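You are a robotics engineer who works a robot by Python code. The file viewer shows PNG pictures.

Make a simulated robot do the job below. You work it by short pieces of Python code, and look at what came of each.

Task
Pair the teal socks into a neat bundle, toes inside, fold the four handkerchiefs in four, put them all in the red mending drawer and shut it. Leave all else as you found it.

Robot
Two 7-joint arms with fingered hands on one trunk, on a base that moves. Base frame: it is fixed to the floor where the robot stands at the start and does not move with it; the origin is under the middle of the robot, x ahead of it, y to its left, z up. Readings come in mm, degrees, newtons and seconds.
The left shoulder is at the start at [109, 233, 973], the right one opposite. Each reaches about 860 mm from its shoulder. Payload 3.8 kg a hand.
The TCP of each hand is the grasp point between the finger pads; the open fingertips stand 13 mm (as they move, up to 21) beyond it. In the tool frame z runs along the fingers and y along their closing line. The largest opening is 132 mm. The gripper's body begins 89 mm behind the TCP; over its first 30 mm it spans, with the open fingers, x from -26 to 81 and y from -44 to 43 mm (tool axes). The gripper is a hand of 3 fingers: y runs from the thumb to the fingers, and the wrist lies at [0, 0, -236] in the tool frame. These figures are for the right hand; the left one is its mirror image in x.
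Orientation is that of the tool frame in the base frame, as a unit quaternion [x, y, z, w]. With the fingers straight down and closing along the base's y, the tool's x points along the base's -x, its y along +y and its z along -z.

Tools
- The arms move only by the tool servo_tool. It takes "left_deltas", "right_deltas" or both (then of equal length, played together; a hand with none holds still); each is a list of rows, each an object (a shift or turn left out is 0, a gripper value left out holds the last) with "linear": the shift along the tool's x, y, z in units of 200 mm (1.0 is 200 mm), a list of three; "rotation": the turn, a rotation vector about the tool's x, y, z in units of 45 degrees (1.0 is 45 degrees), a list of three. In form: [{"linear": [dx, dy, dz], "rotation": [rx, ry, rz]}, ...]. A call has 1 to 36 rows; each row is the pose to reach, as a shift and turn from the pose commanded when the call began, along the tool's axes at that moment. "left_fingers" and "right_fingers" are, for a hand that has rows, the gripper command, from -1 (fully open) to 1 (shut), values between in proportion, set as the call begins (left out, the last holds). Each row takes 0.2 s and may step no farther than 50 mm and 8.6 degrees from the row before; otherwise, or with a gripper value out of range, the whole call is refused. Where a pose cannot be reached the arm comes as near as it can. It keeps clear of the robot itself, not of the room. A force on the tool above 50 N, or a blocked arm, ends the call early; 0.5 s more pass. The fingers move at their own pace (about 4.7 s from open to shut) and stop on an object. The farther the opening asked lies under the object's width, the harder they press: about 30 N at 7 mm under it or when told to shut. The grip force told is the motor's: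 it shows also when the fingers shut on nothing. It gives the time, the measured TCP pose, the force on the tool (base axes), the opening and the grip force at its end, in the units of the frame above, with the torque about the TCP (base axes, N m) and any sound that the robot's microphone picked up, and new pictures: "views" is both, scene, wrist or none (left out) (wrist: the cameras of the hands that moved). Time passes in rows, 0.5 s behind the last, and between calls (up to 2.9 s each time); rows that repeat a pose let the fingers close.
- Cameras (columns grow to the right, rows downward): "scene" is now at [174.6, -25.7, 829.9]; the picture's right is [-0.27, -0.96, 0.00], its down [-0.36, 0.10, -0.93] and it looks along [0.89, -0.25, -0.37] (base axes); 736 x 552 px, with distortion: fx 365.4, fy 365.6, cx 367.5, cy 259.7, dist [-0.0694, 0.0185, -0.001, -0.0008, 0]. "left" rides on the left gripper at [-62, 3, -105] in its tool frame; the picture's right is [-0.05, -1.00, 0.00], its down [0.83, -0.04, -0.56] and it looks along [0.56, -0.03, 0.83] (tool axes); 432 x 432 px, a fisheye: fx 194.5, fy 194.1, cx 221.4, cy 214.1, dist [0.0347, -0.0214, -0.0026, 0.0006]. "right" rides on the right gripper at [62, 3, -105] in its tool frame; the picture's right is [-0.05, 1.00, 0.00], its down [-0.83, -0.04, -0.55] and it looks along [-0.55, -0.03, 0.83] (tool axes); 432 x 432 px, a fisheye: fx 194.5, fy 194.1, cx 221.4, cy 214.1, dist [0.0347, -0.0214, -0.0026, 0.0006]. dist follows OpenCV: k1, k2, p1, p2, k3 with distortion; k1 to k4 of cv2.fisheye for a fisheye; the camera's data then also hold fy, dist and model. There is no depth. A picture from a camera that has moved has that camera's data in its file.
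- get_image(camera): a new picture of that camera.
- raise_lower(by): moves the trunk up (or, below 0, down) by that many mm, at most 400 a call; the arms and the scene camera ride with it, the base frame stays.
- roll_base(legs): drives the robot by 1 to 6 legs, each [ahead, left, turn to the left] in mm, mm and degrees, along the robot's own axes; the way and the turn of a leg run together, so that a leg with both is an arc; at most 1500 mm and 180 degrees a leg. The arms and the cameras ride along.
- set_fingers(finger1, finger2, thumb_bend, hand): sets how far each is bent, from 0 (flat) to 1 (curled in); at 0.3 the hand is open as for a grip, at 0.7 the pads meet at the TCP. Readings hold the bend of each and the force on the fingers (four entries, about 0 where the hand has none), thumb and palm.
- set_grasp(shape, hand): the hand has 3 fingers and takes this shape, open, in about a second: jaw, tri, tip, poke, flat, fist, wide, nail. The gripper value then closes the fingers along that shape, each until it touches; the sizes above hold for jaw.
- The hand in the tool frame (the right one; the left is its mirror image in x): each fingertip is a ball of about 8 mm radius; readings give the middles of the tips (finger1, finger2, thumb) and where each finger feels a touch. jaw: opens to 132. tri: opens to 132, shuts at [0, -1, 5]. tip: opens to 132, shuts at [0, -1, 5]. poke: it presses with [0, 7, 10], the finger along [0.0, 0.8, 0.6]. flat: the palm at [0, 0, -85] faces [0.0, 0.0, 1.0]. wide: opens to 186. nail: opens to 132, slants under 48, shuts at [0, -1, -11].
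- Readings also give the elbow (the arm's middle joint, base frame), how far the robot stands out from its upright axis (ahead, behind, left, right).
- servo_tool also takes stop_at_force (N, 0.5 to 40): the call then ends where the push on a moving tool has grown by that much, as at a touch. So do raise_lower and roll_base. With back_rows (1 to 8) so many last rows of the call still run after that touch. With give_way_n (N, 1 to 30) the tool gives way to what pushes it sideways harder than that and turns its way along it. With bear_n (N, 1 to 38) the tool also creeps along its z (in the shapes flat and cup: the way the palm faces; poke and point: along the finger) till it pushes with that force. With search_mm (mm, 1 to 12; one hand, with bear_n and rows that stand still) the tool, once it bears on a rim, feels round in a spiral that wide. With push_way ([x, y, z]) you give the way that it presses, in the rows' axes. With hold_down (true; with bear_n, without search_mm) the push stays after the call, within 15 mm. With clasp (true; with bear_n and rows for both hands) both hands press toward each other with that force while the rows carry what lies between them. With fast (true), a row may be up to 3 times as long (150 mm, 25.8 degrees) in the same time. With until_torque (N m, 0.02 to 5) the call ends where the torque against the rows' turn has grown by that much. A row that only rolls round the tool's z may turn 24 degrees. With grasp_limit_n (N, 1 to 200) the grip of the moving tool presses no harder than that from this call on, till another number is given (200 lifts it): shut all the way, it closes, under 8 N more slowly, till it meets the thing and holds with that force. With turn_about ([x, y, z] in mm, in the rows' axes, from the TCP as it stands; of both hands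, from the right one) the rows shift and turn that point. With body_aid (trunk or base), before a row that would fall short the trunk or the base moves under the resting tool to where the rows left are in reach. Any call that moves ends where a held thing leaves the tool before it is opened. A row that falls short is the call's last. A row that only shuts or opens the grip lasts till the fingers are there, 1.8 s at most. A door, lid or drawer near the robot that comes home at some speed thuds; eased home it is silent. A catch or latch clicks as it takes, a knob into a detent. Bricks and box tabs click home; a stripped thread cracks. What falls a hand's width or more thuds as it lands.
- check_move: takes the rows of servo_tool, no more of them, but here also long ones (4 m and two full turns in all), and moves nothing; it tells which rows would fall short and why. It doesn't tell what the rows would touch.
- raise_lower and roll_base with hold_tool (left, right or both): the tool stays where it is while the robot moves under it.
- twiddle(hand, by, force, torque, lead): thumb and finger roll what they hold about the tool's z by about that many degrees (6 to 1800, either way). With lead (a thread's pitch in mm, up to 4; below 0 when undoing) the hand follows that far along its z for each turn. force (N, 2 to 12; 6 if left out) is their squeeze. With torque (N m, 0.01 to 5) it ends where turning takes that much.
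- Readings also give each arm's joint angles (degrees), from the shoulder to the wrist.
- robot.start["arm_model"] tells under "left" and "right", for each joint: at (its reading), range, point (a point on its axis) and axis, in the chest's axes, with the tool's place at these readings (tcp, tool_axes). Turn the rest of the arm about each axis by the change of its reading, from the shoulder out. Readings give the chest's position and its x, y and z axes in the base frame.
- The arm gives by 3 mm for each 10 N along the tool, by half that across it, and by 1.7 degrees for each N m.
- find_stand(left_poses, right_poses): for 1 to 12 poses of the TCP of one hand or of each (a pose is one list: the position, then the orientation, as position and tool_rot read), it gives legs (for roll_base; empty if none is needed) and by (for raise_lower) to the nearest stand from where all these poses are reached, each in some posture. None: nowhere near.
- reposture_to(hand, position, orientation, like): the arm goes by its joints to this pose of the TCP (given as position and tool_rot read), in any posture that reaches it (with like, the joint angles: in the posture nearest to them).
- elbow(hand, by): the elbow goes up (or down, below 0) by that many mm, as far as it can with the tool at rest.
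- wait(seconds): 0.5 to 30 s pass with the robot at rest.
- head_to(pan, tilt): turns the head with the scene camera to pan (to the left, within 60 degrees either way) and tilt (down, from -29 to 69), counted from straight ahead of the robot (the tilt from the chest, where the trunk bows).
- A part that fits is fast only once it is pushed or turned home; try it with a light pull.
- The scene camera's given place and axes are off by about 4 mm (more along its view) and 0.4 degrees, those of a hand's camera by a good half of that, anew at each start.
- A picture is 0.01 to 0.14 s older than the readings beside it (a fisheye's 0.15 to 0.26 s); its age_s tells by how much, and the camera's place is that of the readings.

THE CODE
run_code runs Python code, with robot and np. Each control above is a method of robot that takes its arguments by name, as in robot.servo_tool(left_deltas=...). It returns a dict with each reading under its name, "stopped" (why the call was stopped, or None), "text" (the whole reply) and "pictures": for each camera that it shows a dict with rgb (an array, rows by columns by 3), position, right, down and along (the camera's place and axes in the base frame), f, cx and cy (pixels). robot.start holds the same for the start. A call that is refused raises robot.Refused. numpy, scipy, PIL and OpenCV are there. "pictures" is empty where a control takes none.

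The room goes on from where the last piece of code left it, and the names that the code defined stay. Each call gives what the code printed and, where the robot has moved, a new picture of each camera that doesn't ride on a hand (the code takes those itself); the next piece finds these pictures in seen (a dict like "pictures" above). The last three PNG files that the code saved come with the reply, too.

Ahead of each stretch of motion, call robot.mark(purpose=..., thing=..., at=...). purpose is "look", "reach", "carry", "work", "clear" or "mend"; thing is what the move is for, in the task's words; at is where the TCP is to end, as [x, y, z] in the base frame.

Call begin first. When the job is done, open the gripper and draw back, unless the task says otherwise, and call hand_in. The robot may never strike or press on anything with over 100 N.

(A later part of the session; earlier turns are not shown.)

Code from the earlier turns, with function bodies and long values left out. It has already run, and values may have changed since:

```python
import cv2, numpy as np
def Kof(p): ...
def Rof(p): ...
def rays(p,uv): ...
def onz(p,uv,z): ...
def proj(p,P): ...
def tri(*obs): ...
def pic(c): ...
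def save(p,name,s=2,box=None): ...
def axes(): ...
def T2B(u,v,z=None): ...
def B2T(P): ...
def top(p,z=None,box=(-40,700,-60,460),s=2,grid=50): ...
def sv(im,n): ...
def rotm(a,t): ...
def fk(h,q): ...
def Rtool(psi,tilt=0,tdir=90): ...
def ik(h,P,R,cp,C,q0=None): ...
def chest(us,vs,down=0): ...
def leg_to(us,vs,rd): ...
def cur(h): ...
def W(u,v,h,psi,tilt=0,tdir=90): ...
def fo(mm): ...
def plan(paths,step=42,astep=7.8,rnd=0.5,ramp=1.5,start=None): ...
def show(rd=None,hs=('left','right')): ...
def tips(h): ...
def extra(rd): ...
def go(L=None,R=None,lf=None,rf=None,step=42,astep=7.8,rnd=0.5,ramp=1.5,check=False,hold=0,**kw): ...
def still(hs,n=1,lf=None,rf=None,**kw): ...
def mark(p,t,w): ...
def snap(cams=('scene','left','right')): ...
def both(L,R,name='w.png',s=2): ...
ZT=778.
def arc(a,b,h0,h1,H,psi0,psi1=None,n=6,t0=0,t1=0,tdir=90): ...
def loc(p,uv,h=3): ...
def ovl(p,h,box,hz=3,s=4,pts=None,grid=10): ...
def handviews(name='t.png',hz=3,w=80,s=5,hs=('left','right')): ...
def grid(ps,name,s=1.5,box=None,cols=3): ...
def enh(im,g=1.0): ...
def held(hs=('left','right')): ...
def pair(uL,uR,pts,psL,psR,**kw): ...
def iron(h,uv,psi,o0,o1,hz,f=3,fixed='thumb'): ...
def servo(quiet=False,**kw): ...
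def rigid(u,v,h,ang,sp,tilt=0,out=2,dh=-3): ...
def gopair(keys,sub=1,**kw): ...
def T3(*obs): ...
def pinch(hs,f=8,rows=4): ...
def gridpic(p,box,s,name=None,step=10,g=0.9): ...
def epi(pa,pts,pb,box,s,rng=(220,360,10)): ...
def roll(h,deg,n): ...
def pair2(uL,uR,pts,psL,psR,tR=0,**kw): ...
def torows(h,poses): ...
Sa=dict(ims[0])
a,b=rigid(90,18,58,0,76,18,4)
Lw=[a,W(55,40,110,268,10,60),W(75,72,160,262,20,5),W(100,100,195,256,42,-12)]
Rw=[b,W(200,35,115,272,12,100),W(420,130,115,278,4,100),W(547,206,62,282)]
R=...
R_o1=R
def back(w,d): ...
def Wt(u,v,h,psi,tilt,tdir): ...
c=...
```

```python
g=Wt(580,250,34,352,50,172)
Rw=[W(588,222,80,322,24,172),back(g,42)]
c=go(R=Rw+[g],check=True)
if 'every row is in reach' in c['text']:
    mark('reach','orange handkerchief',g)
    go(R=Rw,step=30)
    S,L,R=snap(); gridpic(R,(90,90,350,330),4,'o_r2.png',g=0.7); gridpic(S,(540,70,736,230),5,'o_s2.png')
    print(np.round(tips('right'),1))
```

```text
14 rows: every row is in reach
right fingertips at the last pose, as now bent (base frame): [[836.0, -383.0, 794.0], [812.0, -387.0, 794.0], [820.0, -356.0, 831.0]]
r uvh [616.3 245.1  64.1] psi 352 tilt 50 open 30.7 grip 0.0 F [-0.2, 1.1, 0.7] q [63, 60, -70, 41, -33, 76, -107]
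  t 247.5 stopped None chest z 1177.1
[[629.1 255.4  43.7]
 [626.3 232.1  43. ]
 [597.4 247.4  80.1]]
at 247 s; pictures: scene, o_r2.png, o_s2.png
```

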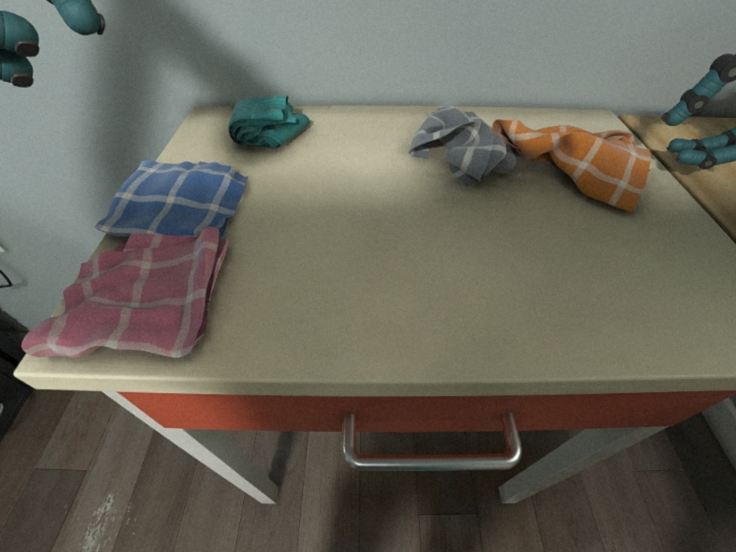

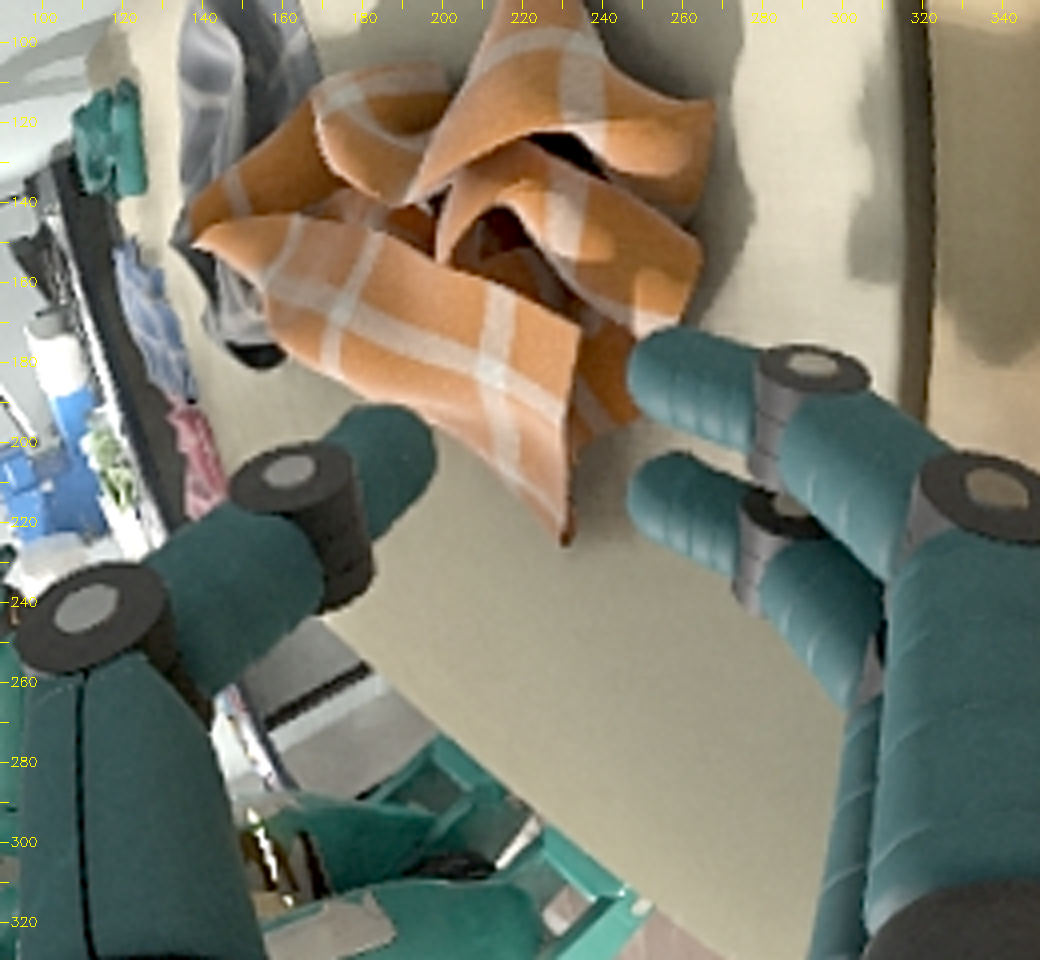

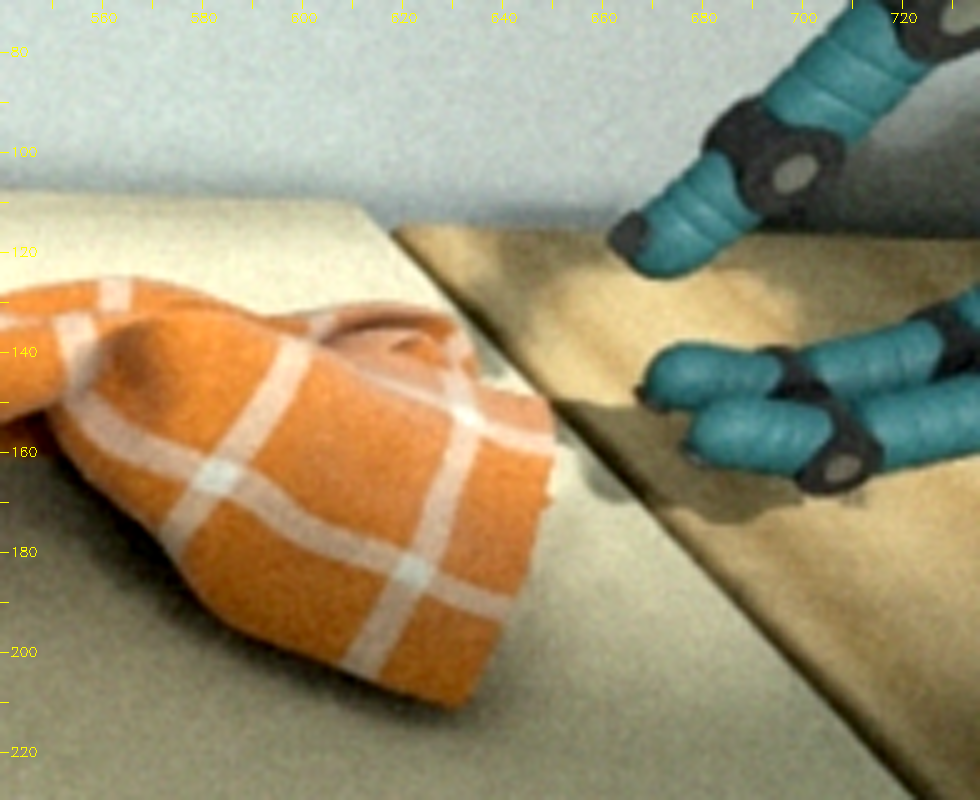

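```python
R_o2=R
for n,a_,b_ in (('corner',(157,109),(234,171)),('cross2',(172,149),(213,183)),('edge stripe',(184,122),(230,192)),('far edge stripe',(146,137),(215,161)),('notch',(205,133),(234,208)),('low apex',(157,90),(264,151)),('low stripe end',(170,96),(253,173)),('low stripe',(134,115),(230,143)),('near tip',(251.5,172.5),(231,225))):
    print(n,T3((R_o1,a_),(R,b_)))
```

```text
corner (array([597.3, 256.4,  34.2]), [0.5, 0.5])
cross2 (array([570.7, 243.1,  37.1]), [0.2, 0.2])
edge stripe (array([589.6, 237.2,  34.3]), [0.7, 0.7])
far edge stripe (array([577.4, 263. ,  35.9]), [0.6, 0.6])
notch (array([584.2, 220.7,  29.3]), [1.7, 1.7])
low apex (array([609.9, 266.8,  10.6]), [2.3, 2.3])
low stripe end (array([606.1, 252. ,  22. ]), [1.3, 1.3])
low stripe (array([591.6, 276.4,  28.9]), [1.4, 1.4])
near tip (array([551.4, 178.9,   8.5]), [0.2, 0.2])
at 247 s; pictures: none, as the robot has not moved
```

```python
Rw=[Wt(596,246,56,352,50,172),Wt(592,246,38,352,50,172),Wt(575.5,248,37,352,50,172)]
c=go(R=Rw,step=10,rnd=0.3,check=True)
if 'every row is in reach' in c['text']:
    mark('reach','orange handkerchief',Rw[-1])
    go(R=Rw,step=10,rnd=0.3)
    S,L,R=snap(); gridpic(R,(90,90,350,330),4,'o_r3.png',g=0.7); gridpic(S,(540,70,736,230),5,'o_s3.png')
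    print(np.round(tips('right'),1))
```

```text
7 rows: every row is in reach
right fingertips at the last pose, as now bent (base frame): [[832.0, -379.0, 798.0], [808.0, -382.0, 798.0], [816.0, -351.0, 834.0]]
r uvh [579.  247.2  40. ] psi 352 tilt 50 open 30.7 grip 0.0 F [-0.1, 1.1, 0.7] q [62, 58, -70, 46, -34, 71, -104]
  t 249.2 stopped None chest z 1177.1
[[591.8 257.2  19.5]
 [588.9 234.   19. ]
 [560.  249.6  55.9]]
at 249 s; pictures: scene, o_r3.png, o_s3.png
```

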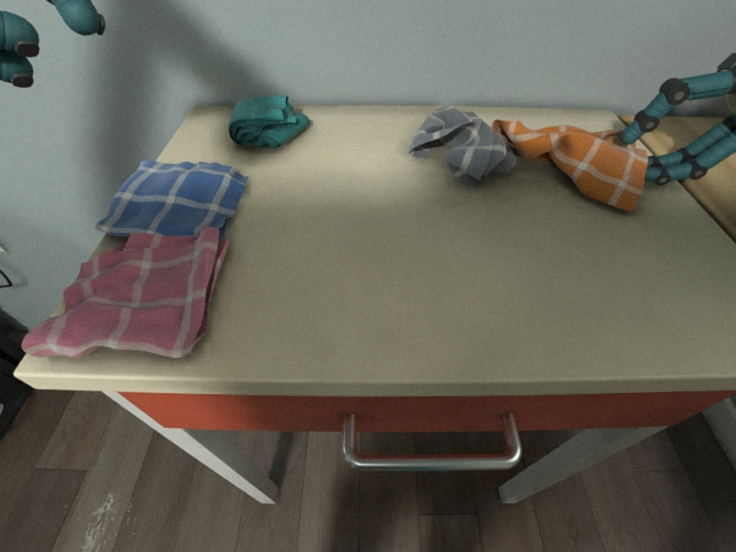

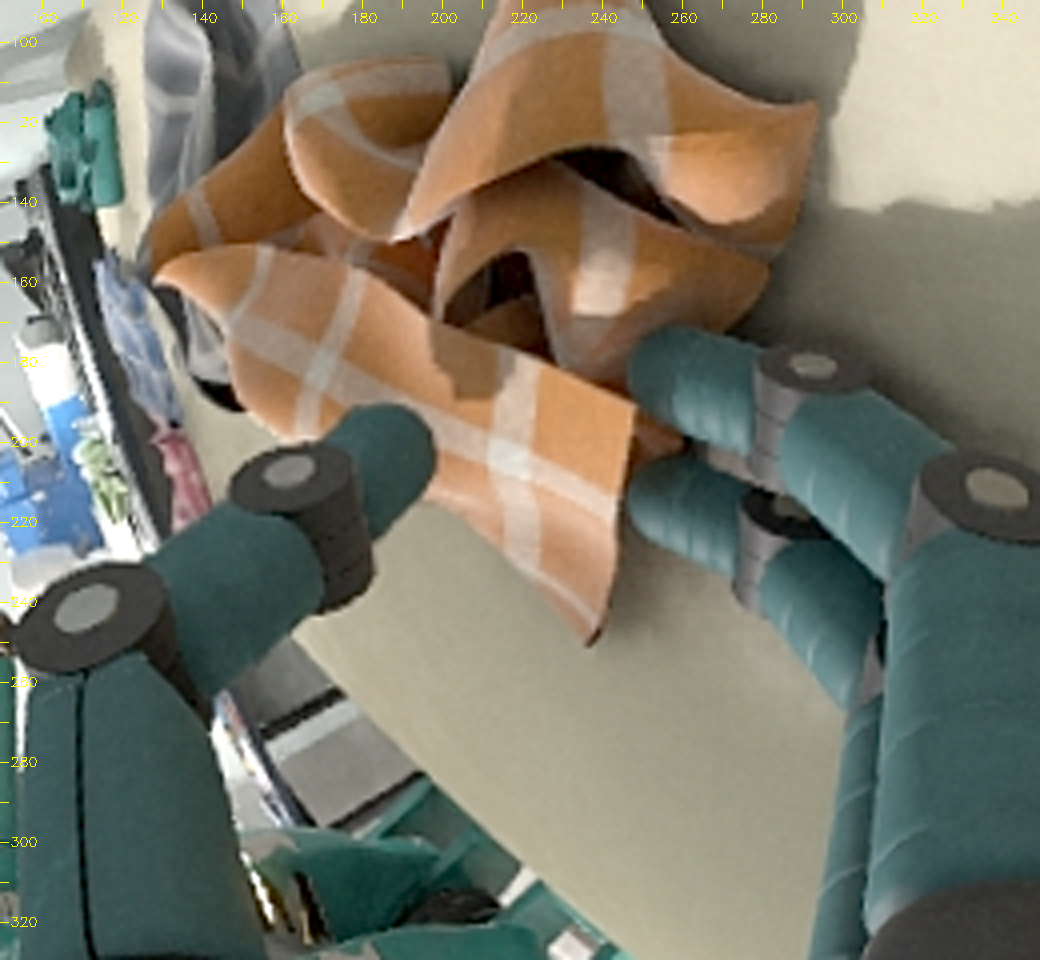

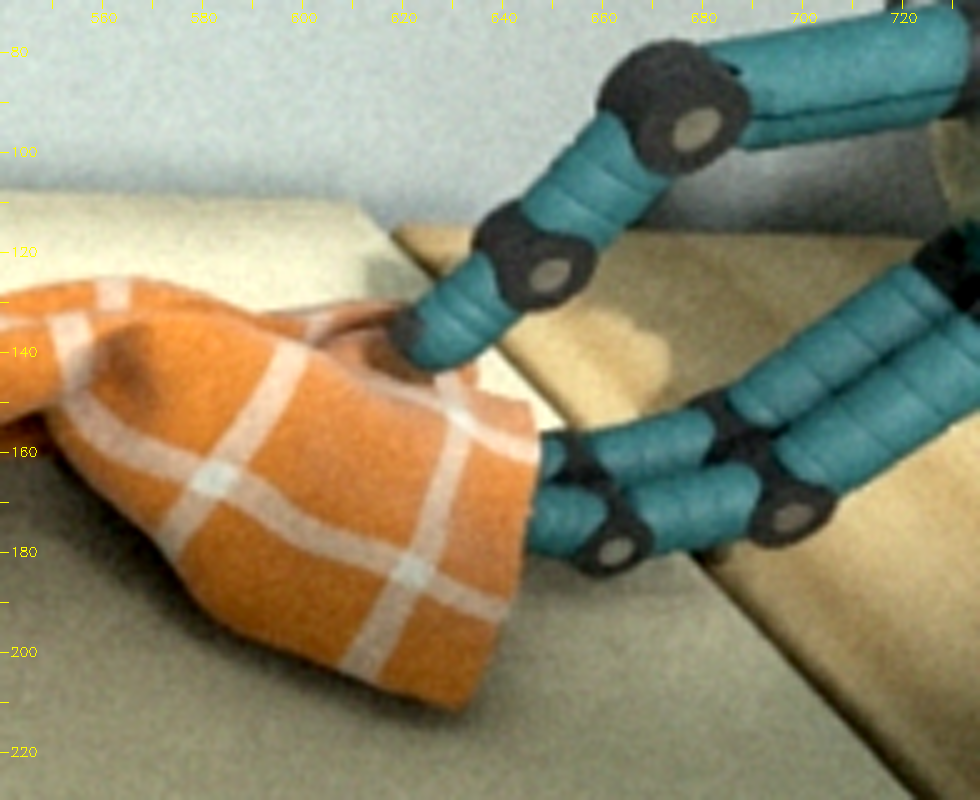

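```python
g=Wt(568.5,249.5,36,352,50,172)
mark('work','orange handkerchief',g)
go(R=[g],step=8,ramp=0.5,rf=0,hold=5)
S,L,R=snap(); gridpic(R,(90,90,350,330),4,'o_r4.png',g=0.7); gridpic(S,(540,70,736,230),5,'o_s4.png')
```

```text
r uvh [572.5 249.5  39.7] psi 352 tilt 50 open 0.0 grip 25.5 F [-0.2, 1.3, 0.6] q [62, 58, -72, 46, -32, 69, -105]
  t 251.1 stopped None chest z 1177.4
at 251 s; pictures: scene, o_r4.png, o_s4.png
```

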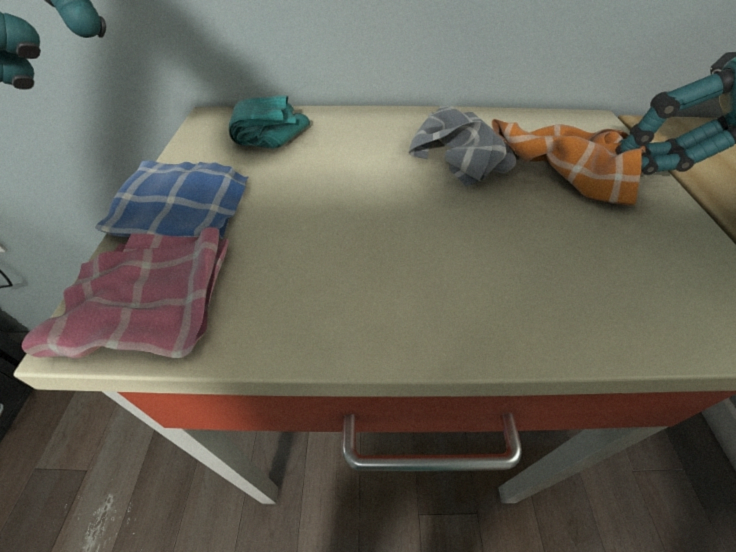

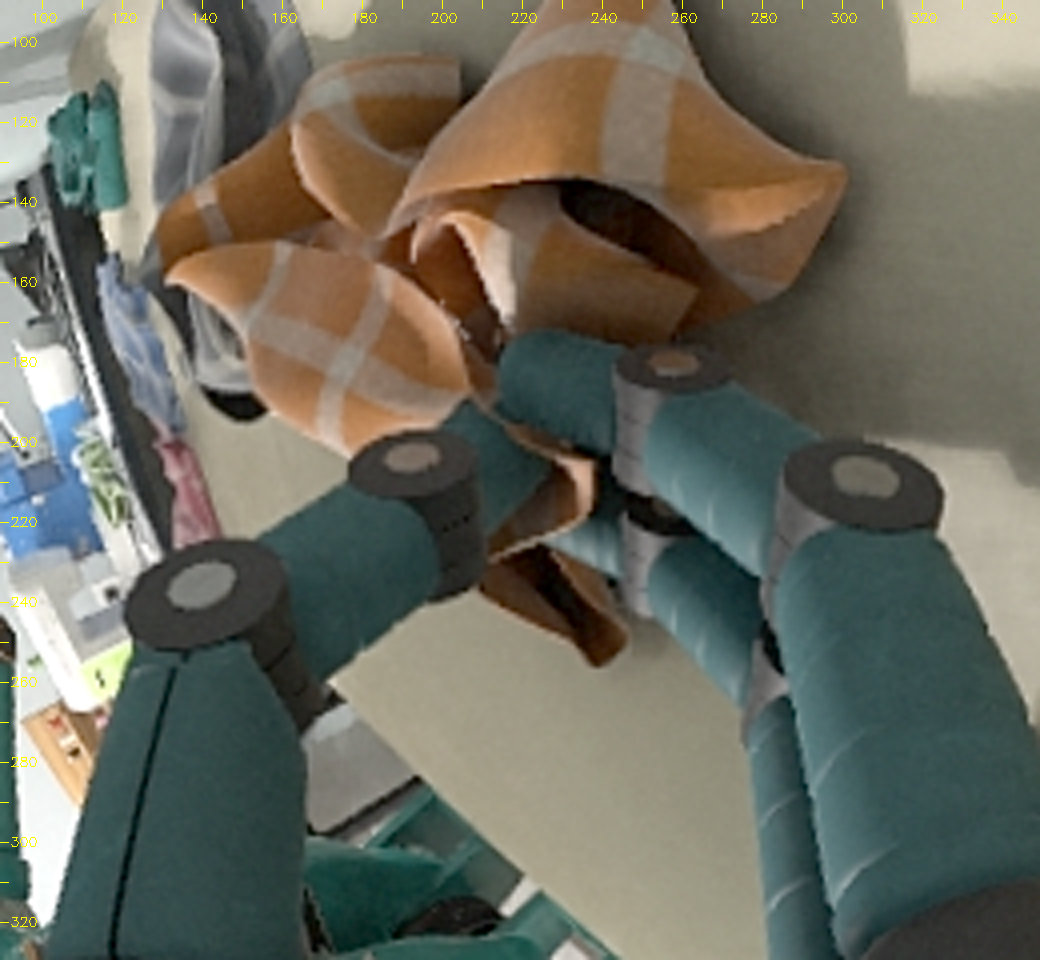

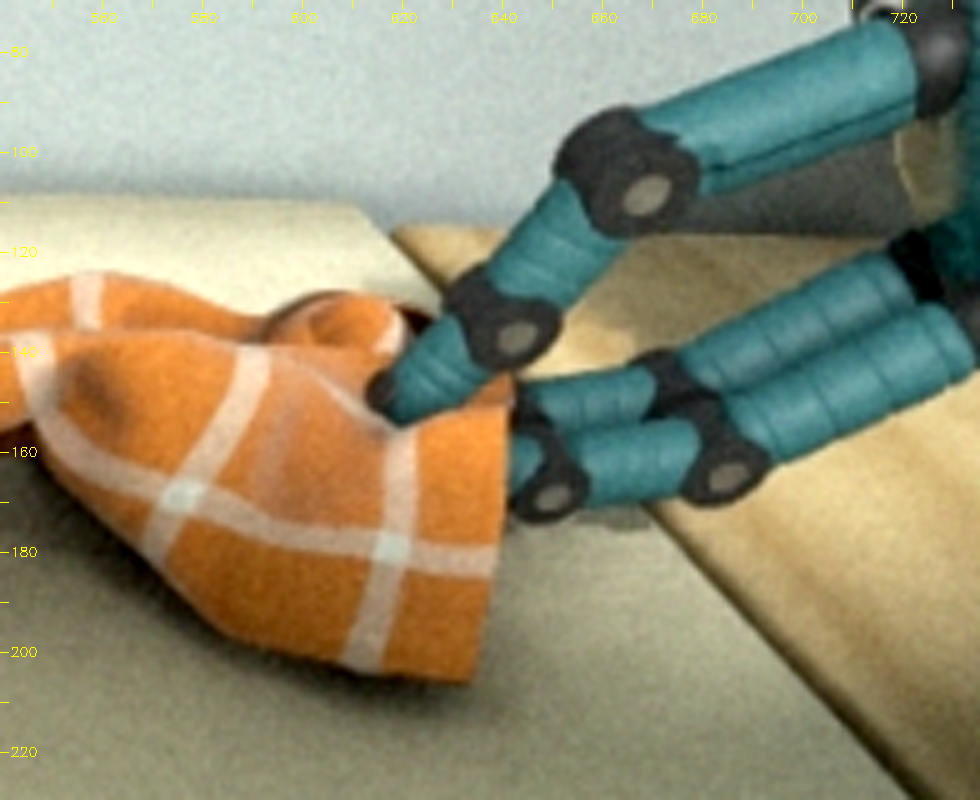

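```python
Rw=[W(570,240,110,345,42,172),W(530,190,230,310,20,175),W(440,115,328,272,5,180)]
Lw=[W(110,102,192,256,45,-12),W(150,108,178,256,56,-12),W(205,112,160,256,68,-12)]
c=go(L=Lw,R=Rw,step=[26,36,34],check=True)
if 'every row is in reach' in c['text']:
    mark('carry','orange handkerchief',Rw[-1])
    go(L=Lw,R=Rw,step=[26,36,34]); held(['right'])
    S,L,R=snap(); both(L,R,'o_both5.png'); gridpic(S,(400,0,736,300),3,'o_s5.png')
```

```text
15 rows: every row is in reach
left fingertips at the last pose, as now bent (base frame): [[565.0, -48.0, 924.0], [565.0, -57.0, 947.0], [610.0, -49.0, 937.0]]
right fingertips at the last pose, as now bent (base frame): [[658.0, -282.0, 1101.0], [646.0, -261.0, 1101.0], [657.0, -270.0, 1102.0]]
l uvh [205.1 112.8 160. ] psi 257 tilt 68 open 29.0 grip 0.0 F [1.5, 0.0, -0.5] q [38, 38, -20, 95, -71, 79, 21]
r uvh [439.2 115.9 328.9] psi 272 tilt 5 open 0.0 grip 30.1 F [0.0, 0.3, 0.0] q [124, 71, -96, 108, -60, 81, 56]
  t 255.0 stopped None chest z 1177.8
at 255 s; pictures: scene, o_both5.png, o_s5.png
```

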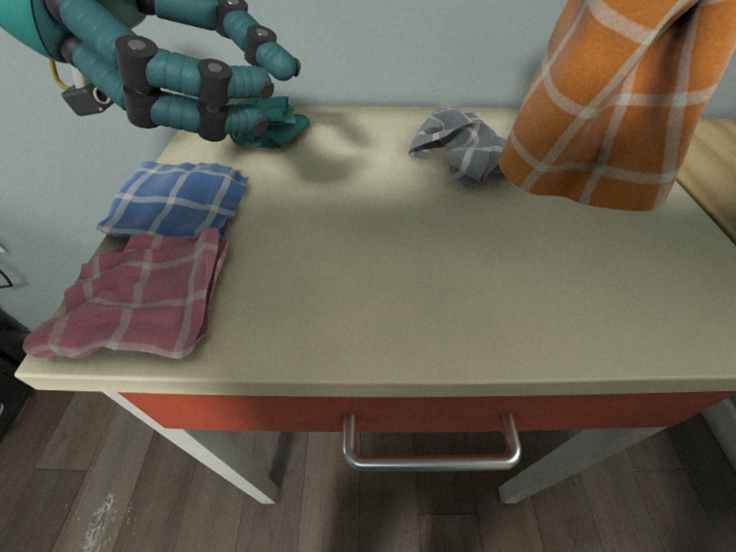

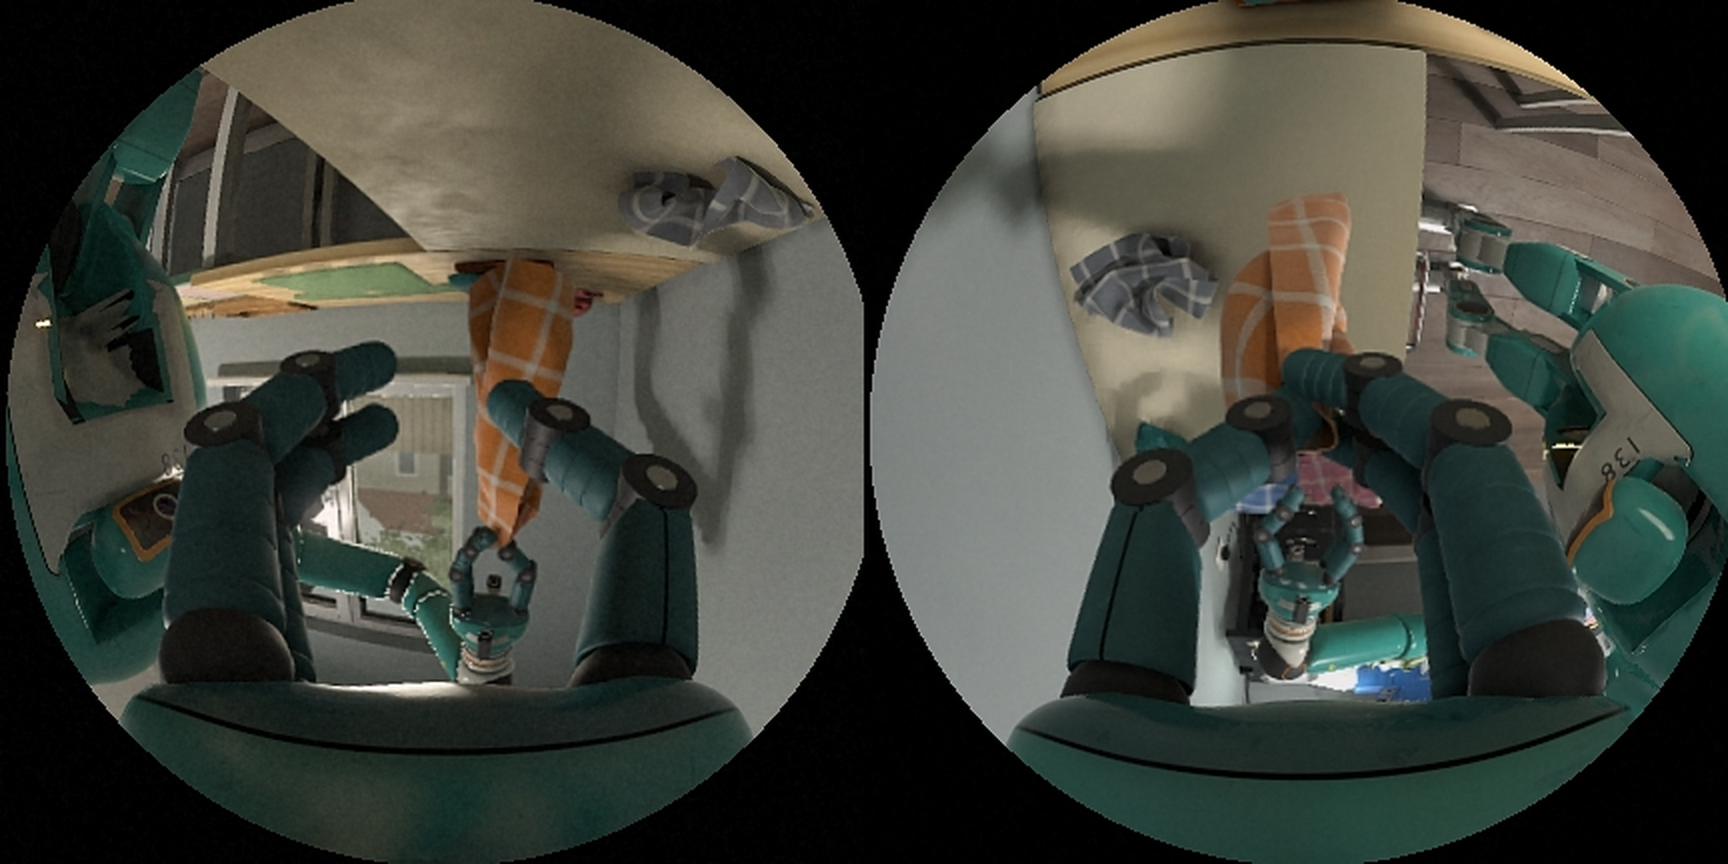

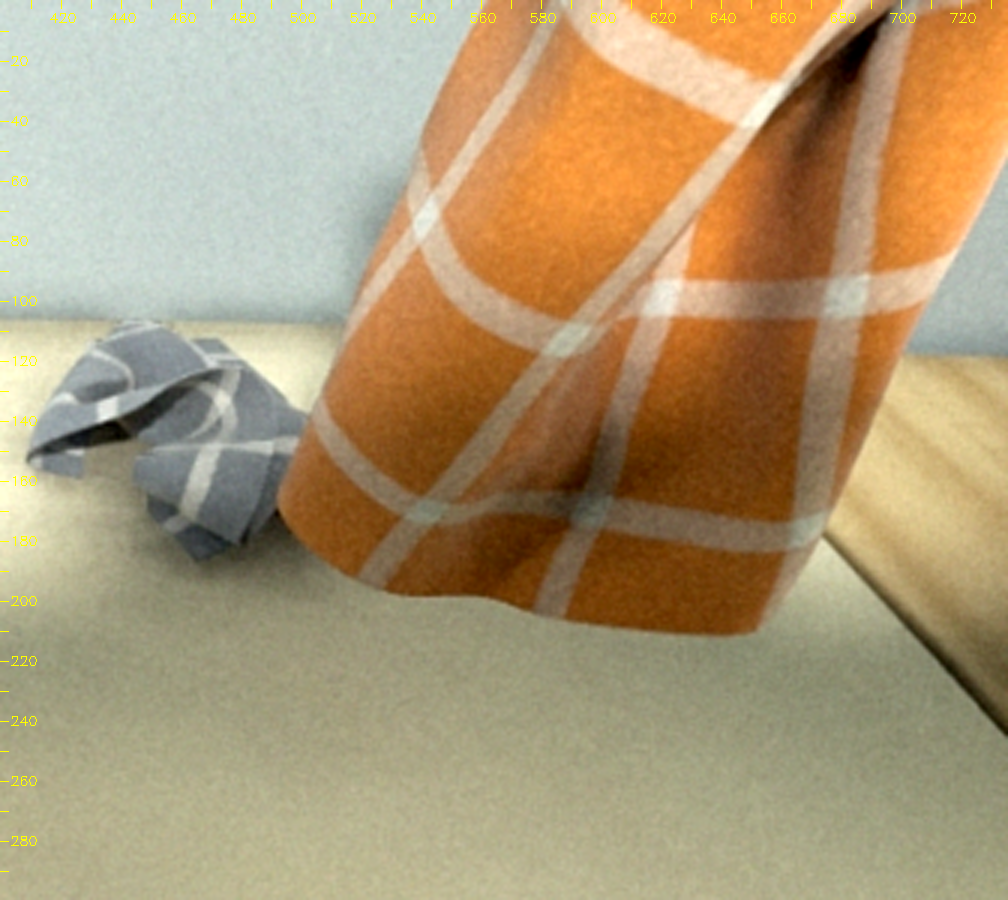

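```python
a=gridpic(L,(205,115,325,285),6,g=0.7); b=gridpic(R,(150,80,270,250),6,g=0.7)
sv(np.concatenate([a,b],1),'o_z5.png')
print(B2T(L['position']),B2T(R['position']))
```

```text
[ 87.2 137.3 920.5] [ 509.6  115.3 1205.9]
at 255 s; pictures: o_z5.png
```

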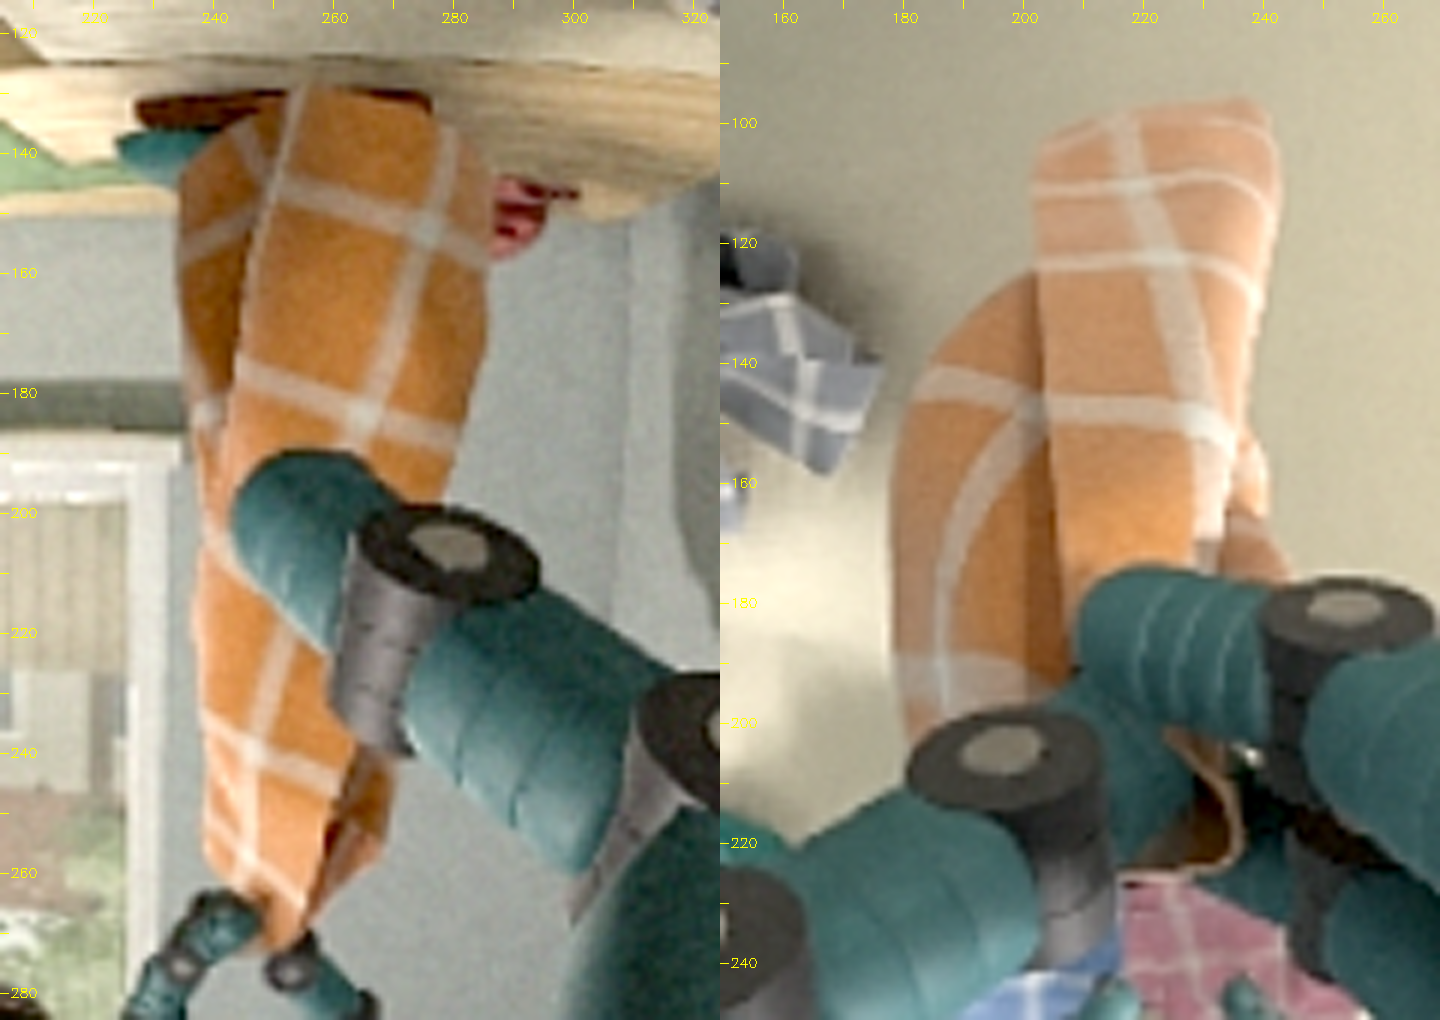

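```python
S_o5,L_o5,R_o5=S,L,R
for n,px,hs in (('B',(202,105),(95,110)),('fold',(239,97),(95,110)),('s5 edge',(202,111),(125,135)),('s4',(202,124),(175,)),('s3',(204,147),(222,)),('far layer',(200,126),(100,150,200)),('far layer2',(180,150),(100,150,200)),('far3',(179,190),(100,150,200))):
    print(n,[np.round(loc(R,px,h)[0]) for h in hs])
print(T3((S,(652,210)),(R,(239,97))), T3((S,(652,210)),(L,(235,143))))
print(T3((S,(542,171)),(L,(251,145))),T3((S,(541,72)),(L,(265,184))))
```

```text
B [array([472., 148.]), array([473., 146.])]
fold [array([484.,  88.]), array([485.,  89.])]
s5 edge [array([466., 145.]), array([467., 144.])]
s4 [array([456., 141.])]
s3 [array([440., 136.])]
far layer [array([436., 152.]), array([448., 147.]), array([459., 141.])]
far layer2 [array([395., 191.]), array([412., 180.]), array([430., 168.])]
far3 [array([311., 204.]), array([341., 191.]), array([372., 177.])]
(array([481.2,  87.9,  82.4]), [2.0, 2.0]) (array([477.3,  86. ,  80.7]), [3.6, 3.6])
(array([400.8, 120.4,  93.7]), [0.3, 0.3]) (array([386.5, 144.2, 156.4]), [1.7, 1.7])
at 255 s; pictures: none, as the robot has not moved
```

```python
Rw=[W(412,115,345,325,2,180),W(385,115,358,377,0)]
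Lw=[W(228,117,150,268,76,0),W(255,122,140,280,84,10)]
c=go(L=Lw,R=Rw,check=True)
if 'every row is in reach' in c['text']:
    mark('reach','orange handkerchief',Lw[-1])
    go(L=Lw,R=Rw,lf=25); held(['right'])
    robot.wait(seconds=0.5)
    S,L,R=snap(); both(L,R,'o_both6.png'); gridpic(S,(330,0,666,300),3,'o_s6.png')
```

```text
16 rows: every row is in reach
left fingertips at the last pose, as now bent (base frame): [[591.0, -106.0, 906.0], [593.0, -108.0, 930.0], [632.0, -86.0, 918.0]]
right fingertips at the last pose, as now bent (base frame): [[649.0, -213.0, 1131.0], [631.0, -229.0, 1129.0], [637.0, -217.0, 1131.0]]
l uvh [255.7 121.6 140.8] psi 280 tilt 84 open 25.2 grip 0.0 F [2.1, 0.5, -0.1] q [21, 27, -17, 104, -79, 55, 22]
r uvh [384.7 115.2 356.9] psi 17 tilt 0 open 0.0 grip 30.0 F [-0.1, -0.1, 0.2] q [119, 59, -80, 102, -63, 93, -39]
  t 262.2 stopped None chest z 1177.4
at 263 s; pictures: scene, o_both6.png, o_s6.png
```

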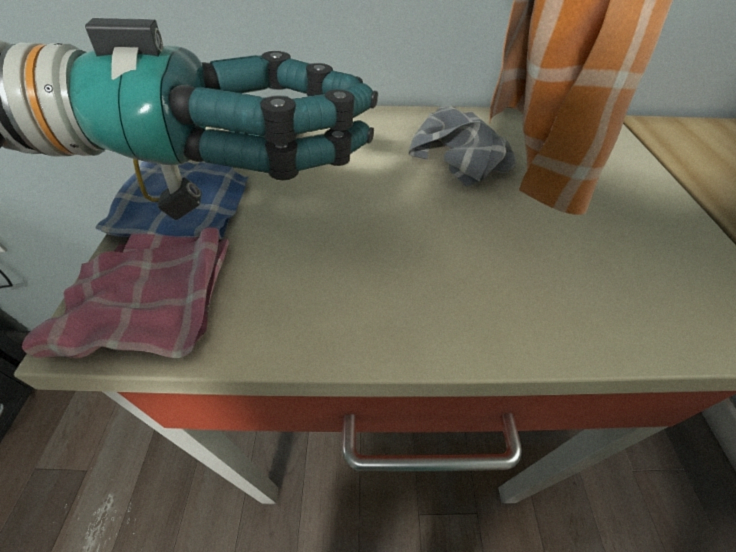

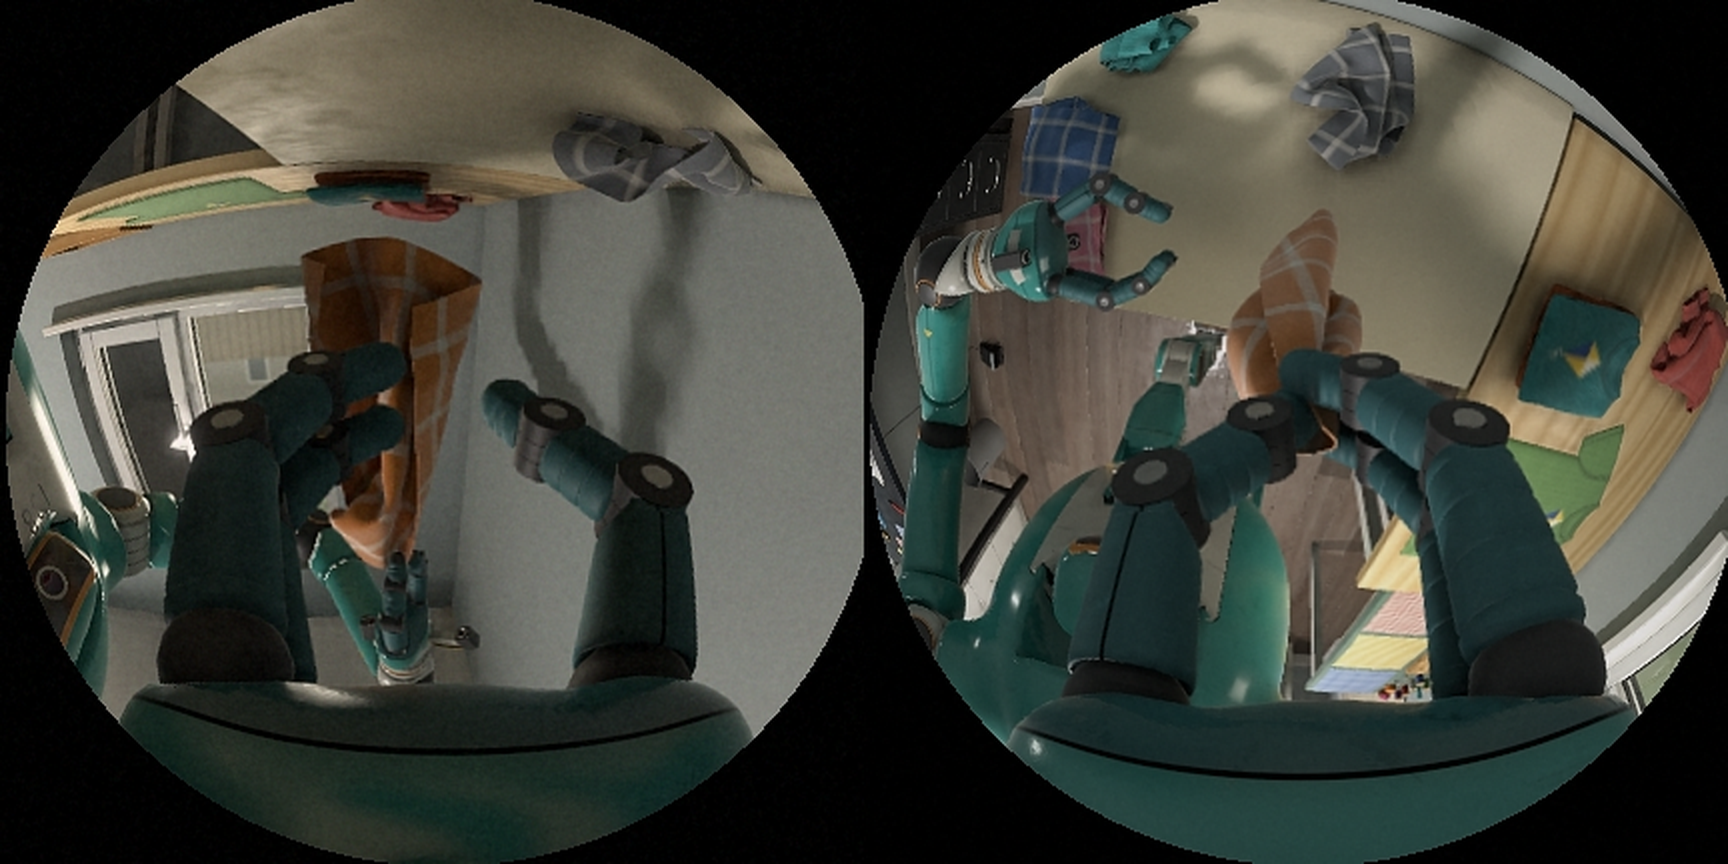

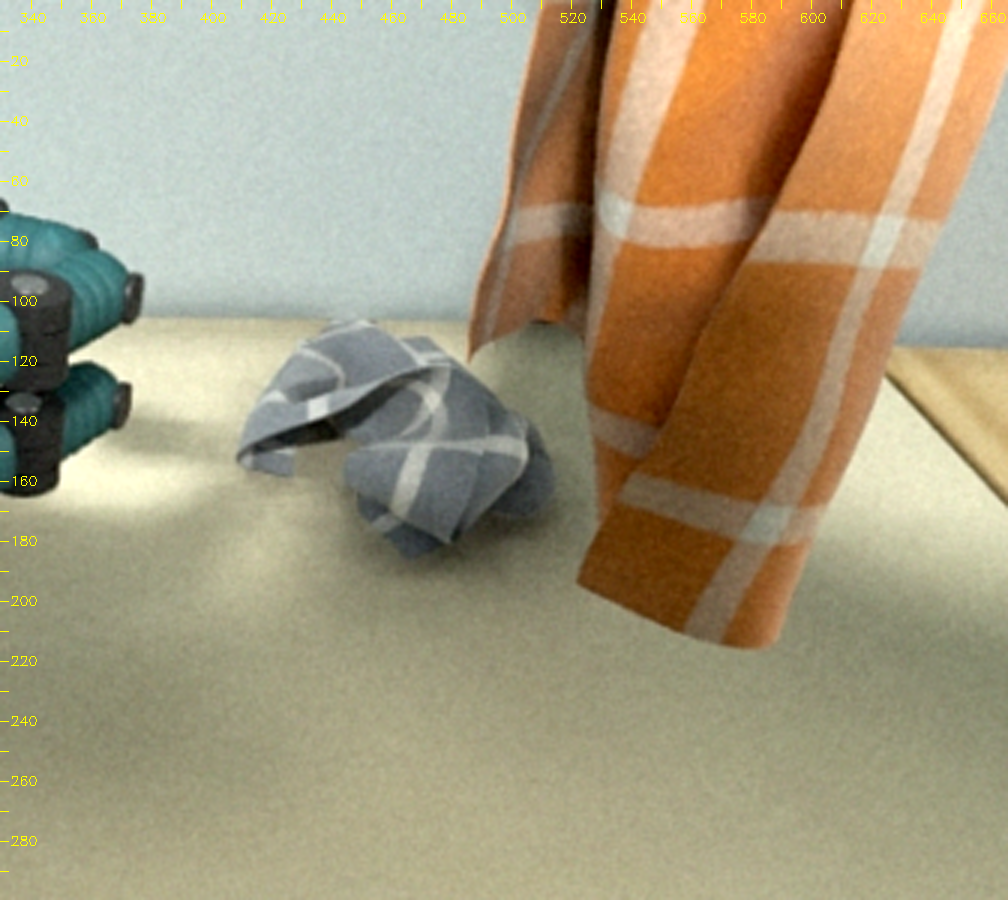

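```python
a=gridpic(L,(135,105,255,290),5,g=0.6); b=gridpic(R,(160,85,280,270),5,g=0.7)
sv(np.concatenate([a,b],1),'o_z6.png')
print(B2T(L['position']),B2T(R['position']))
```

```text
[147.2  99.1 868.3] [ 369.2  176.9 1239.7]
at 263 s; pictures: o_z6.png
```

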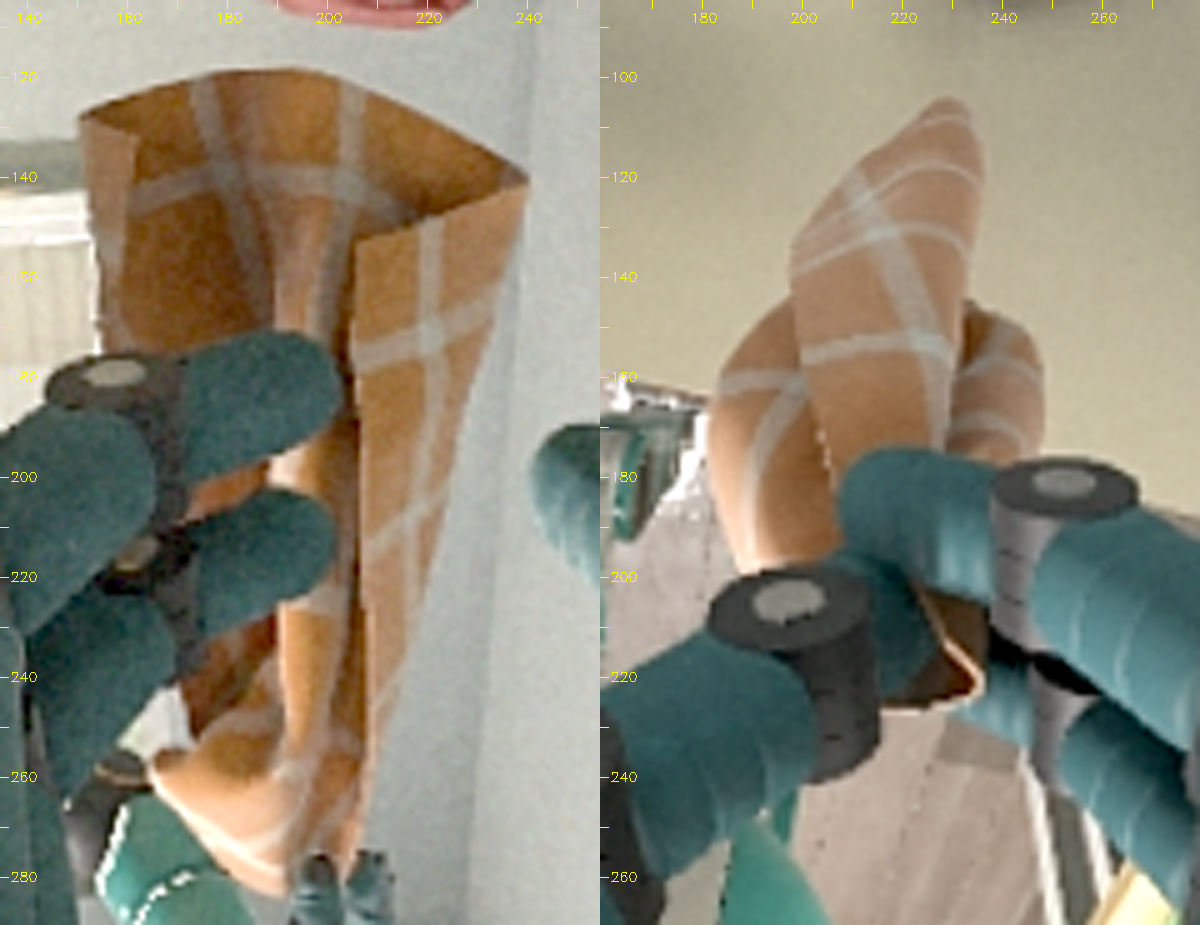

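```python
S_o6,L_o6,R_o6=S,L,R
print('B',T3((L,(205.5,153)),(R,(198,133))),T3((L,(205.5,153)),(S,(486,120))),T3((R,(198,133)),(S,(486,120))))
print('fold',T3((L,(240,141)),(R,(230,105))))
print('stripe end bottom',T3((L,(220,149)),(R,(209,120))))
print('cross1',T3((L,(220.5,172)),(R,(212,125))))
print('edge s5',T3((L,(205,176)),(R,(198,135))),'edge s4',T3((L,(207,217)),(R,(198,139))))
print('D',T3((L,(161,131)),(S,(522,193))),'Dfold',T3((L,(150,128)),(S,(587,215))))
```

```text
B (array([344.3, 115.5, 126.9]), [6.2, 6.2]) (array([349.9, 123.8, 129.3]), [2.8, 2.8]) (array([345.1, 111.7, 138.3]), [0.4, 0.4])
fold (array([385.4, 168.6, 116.9]), [0.4, 0.4])
stripe end bottom (array([357.4, 136.9, 123.7]), [2.0, 2.0])
cross1 (array([364.2, 137. , 152.4]), [5.2, 5.2])
edge s5 (array([347. , 116.7, 152.4]), [5.5, 5.5]) edge s4 (array([352.2, 121.7, 205.6]), [4.4, 4.4])
D (array([367.9,  75.5, 105.4]), [1.3, 1.3]) Dfold (array([405.4,  57.2, 103. ]), [1.1, 1.1])
at 263 s; pictures: none, as the robot has not moved
```

```python
S,L,R=snap()
a=gridpic(L,(170,110,260,230),6,g=0.6); b=gridpic(R,(170,85,260,205),6,g=0.7); c=gridpic(S,(465,20,555,140),6,g=0.8)
sv(np.concatenate([a,b,c],1),'o_z7.png')
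print(np.round(tips('left'),1))
```

```text
[[263.6 102.7 128.4]
 [264.5 102.8 152.8]
 [255.7 142.9 140.1]]
at 264 s; pictures: o_z7.png
```

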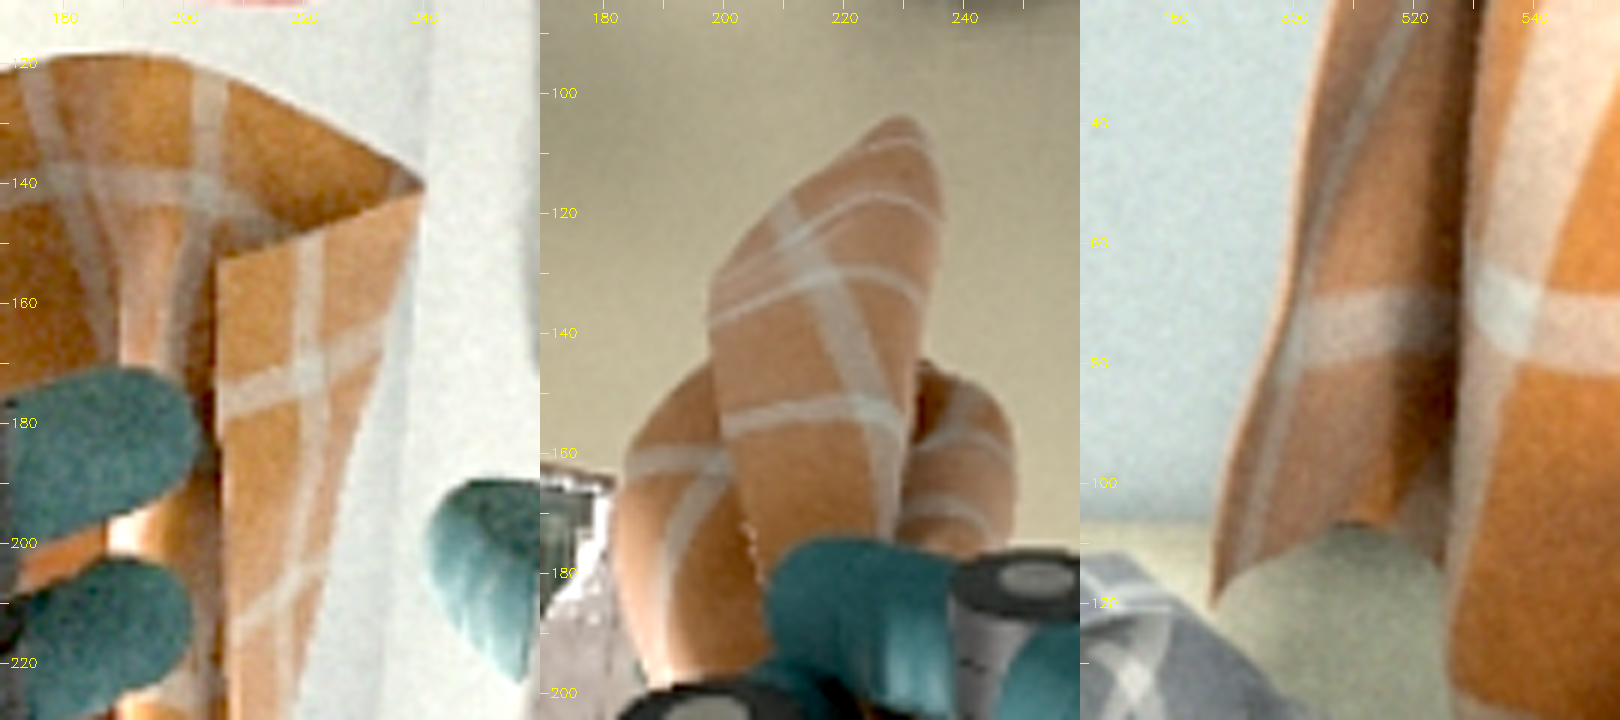

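```python
tp=[T2B(t[0],t[1],t[2]+ZT) for t in tips('left')]
ims=[]
for p,box in ((S,(310,55,400,165)),(R,(110,70,200,180))):
    im=gridpic(p,box,6,g=0.7)
    for t in tp:
        q=(proj(p,t)[0]-box[:2]+0.5)*6; cv2.circle(im,(int(q[0]),int(q[1])),4,(255,0,0),-1)
        d=np.linalg.norm(t-p['position']); cv2.circle(im,(int(q[0]),int(q[1])),int(6*8*p['f']/d),(255,0,0),1)
    ims.append(im)
sv(np.concatenate(ims,1),'o_cal.png')
print('ridge',T3((S,(527,135)),(L,(203,141))))
print('B',T3((L,(206,153)),(S,(486,121))),'s5',T3((L,(206,177)),(S,(498,75))))
for td in (25,35):
    g=Wt(357,131,142,270+td,84,td)
    c=go(L=[back(g,45),g],check=True)
```

```text
ridge (array([381.8, 123.6, 119.5]), [1.9, 1.9])
B (array([350. , 124.1, 128.9]), [2.3, 2.3]) s5 (array([352.2, 125.7, 157.9]), [4.0, 4.0])
5 rows: every row is in reach
left fingertips at the last pose, as now bent (base frame): [[630.0, -200.0, 907.0], [632.0, -201.0, 931.0], [661.0, -173.0, 919.0]]
6 rows: every row is in reach
left fingertips at the last pose, as now bent (base frame): [[632.0, -202.0, 907.0], [634.0, -204.0, 931.0], [659.0, -171.0, 919.0]]
at 264 s; pictures: scene, o_cal.png
```

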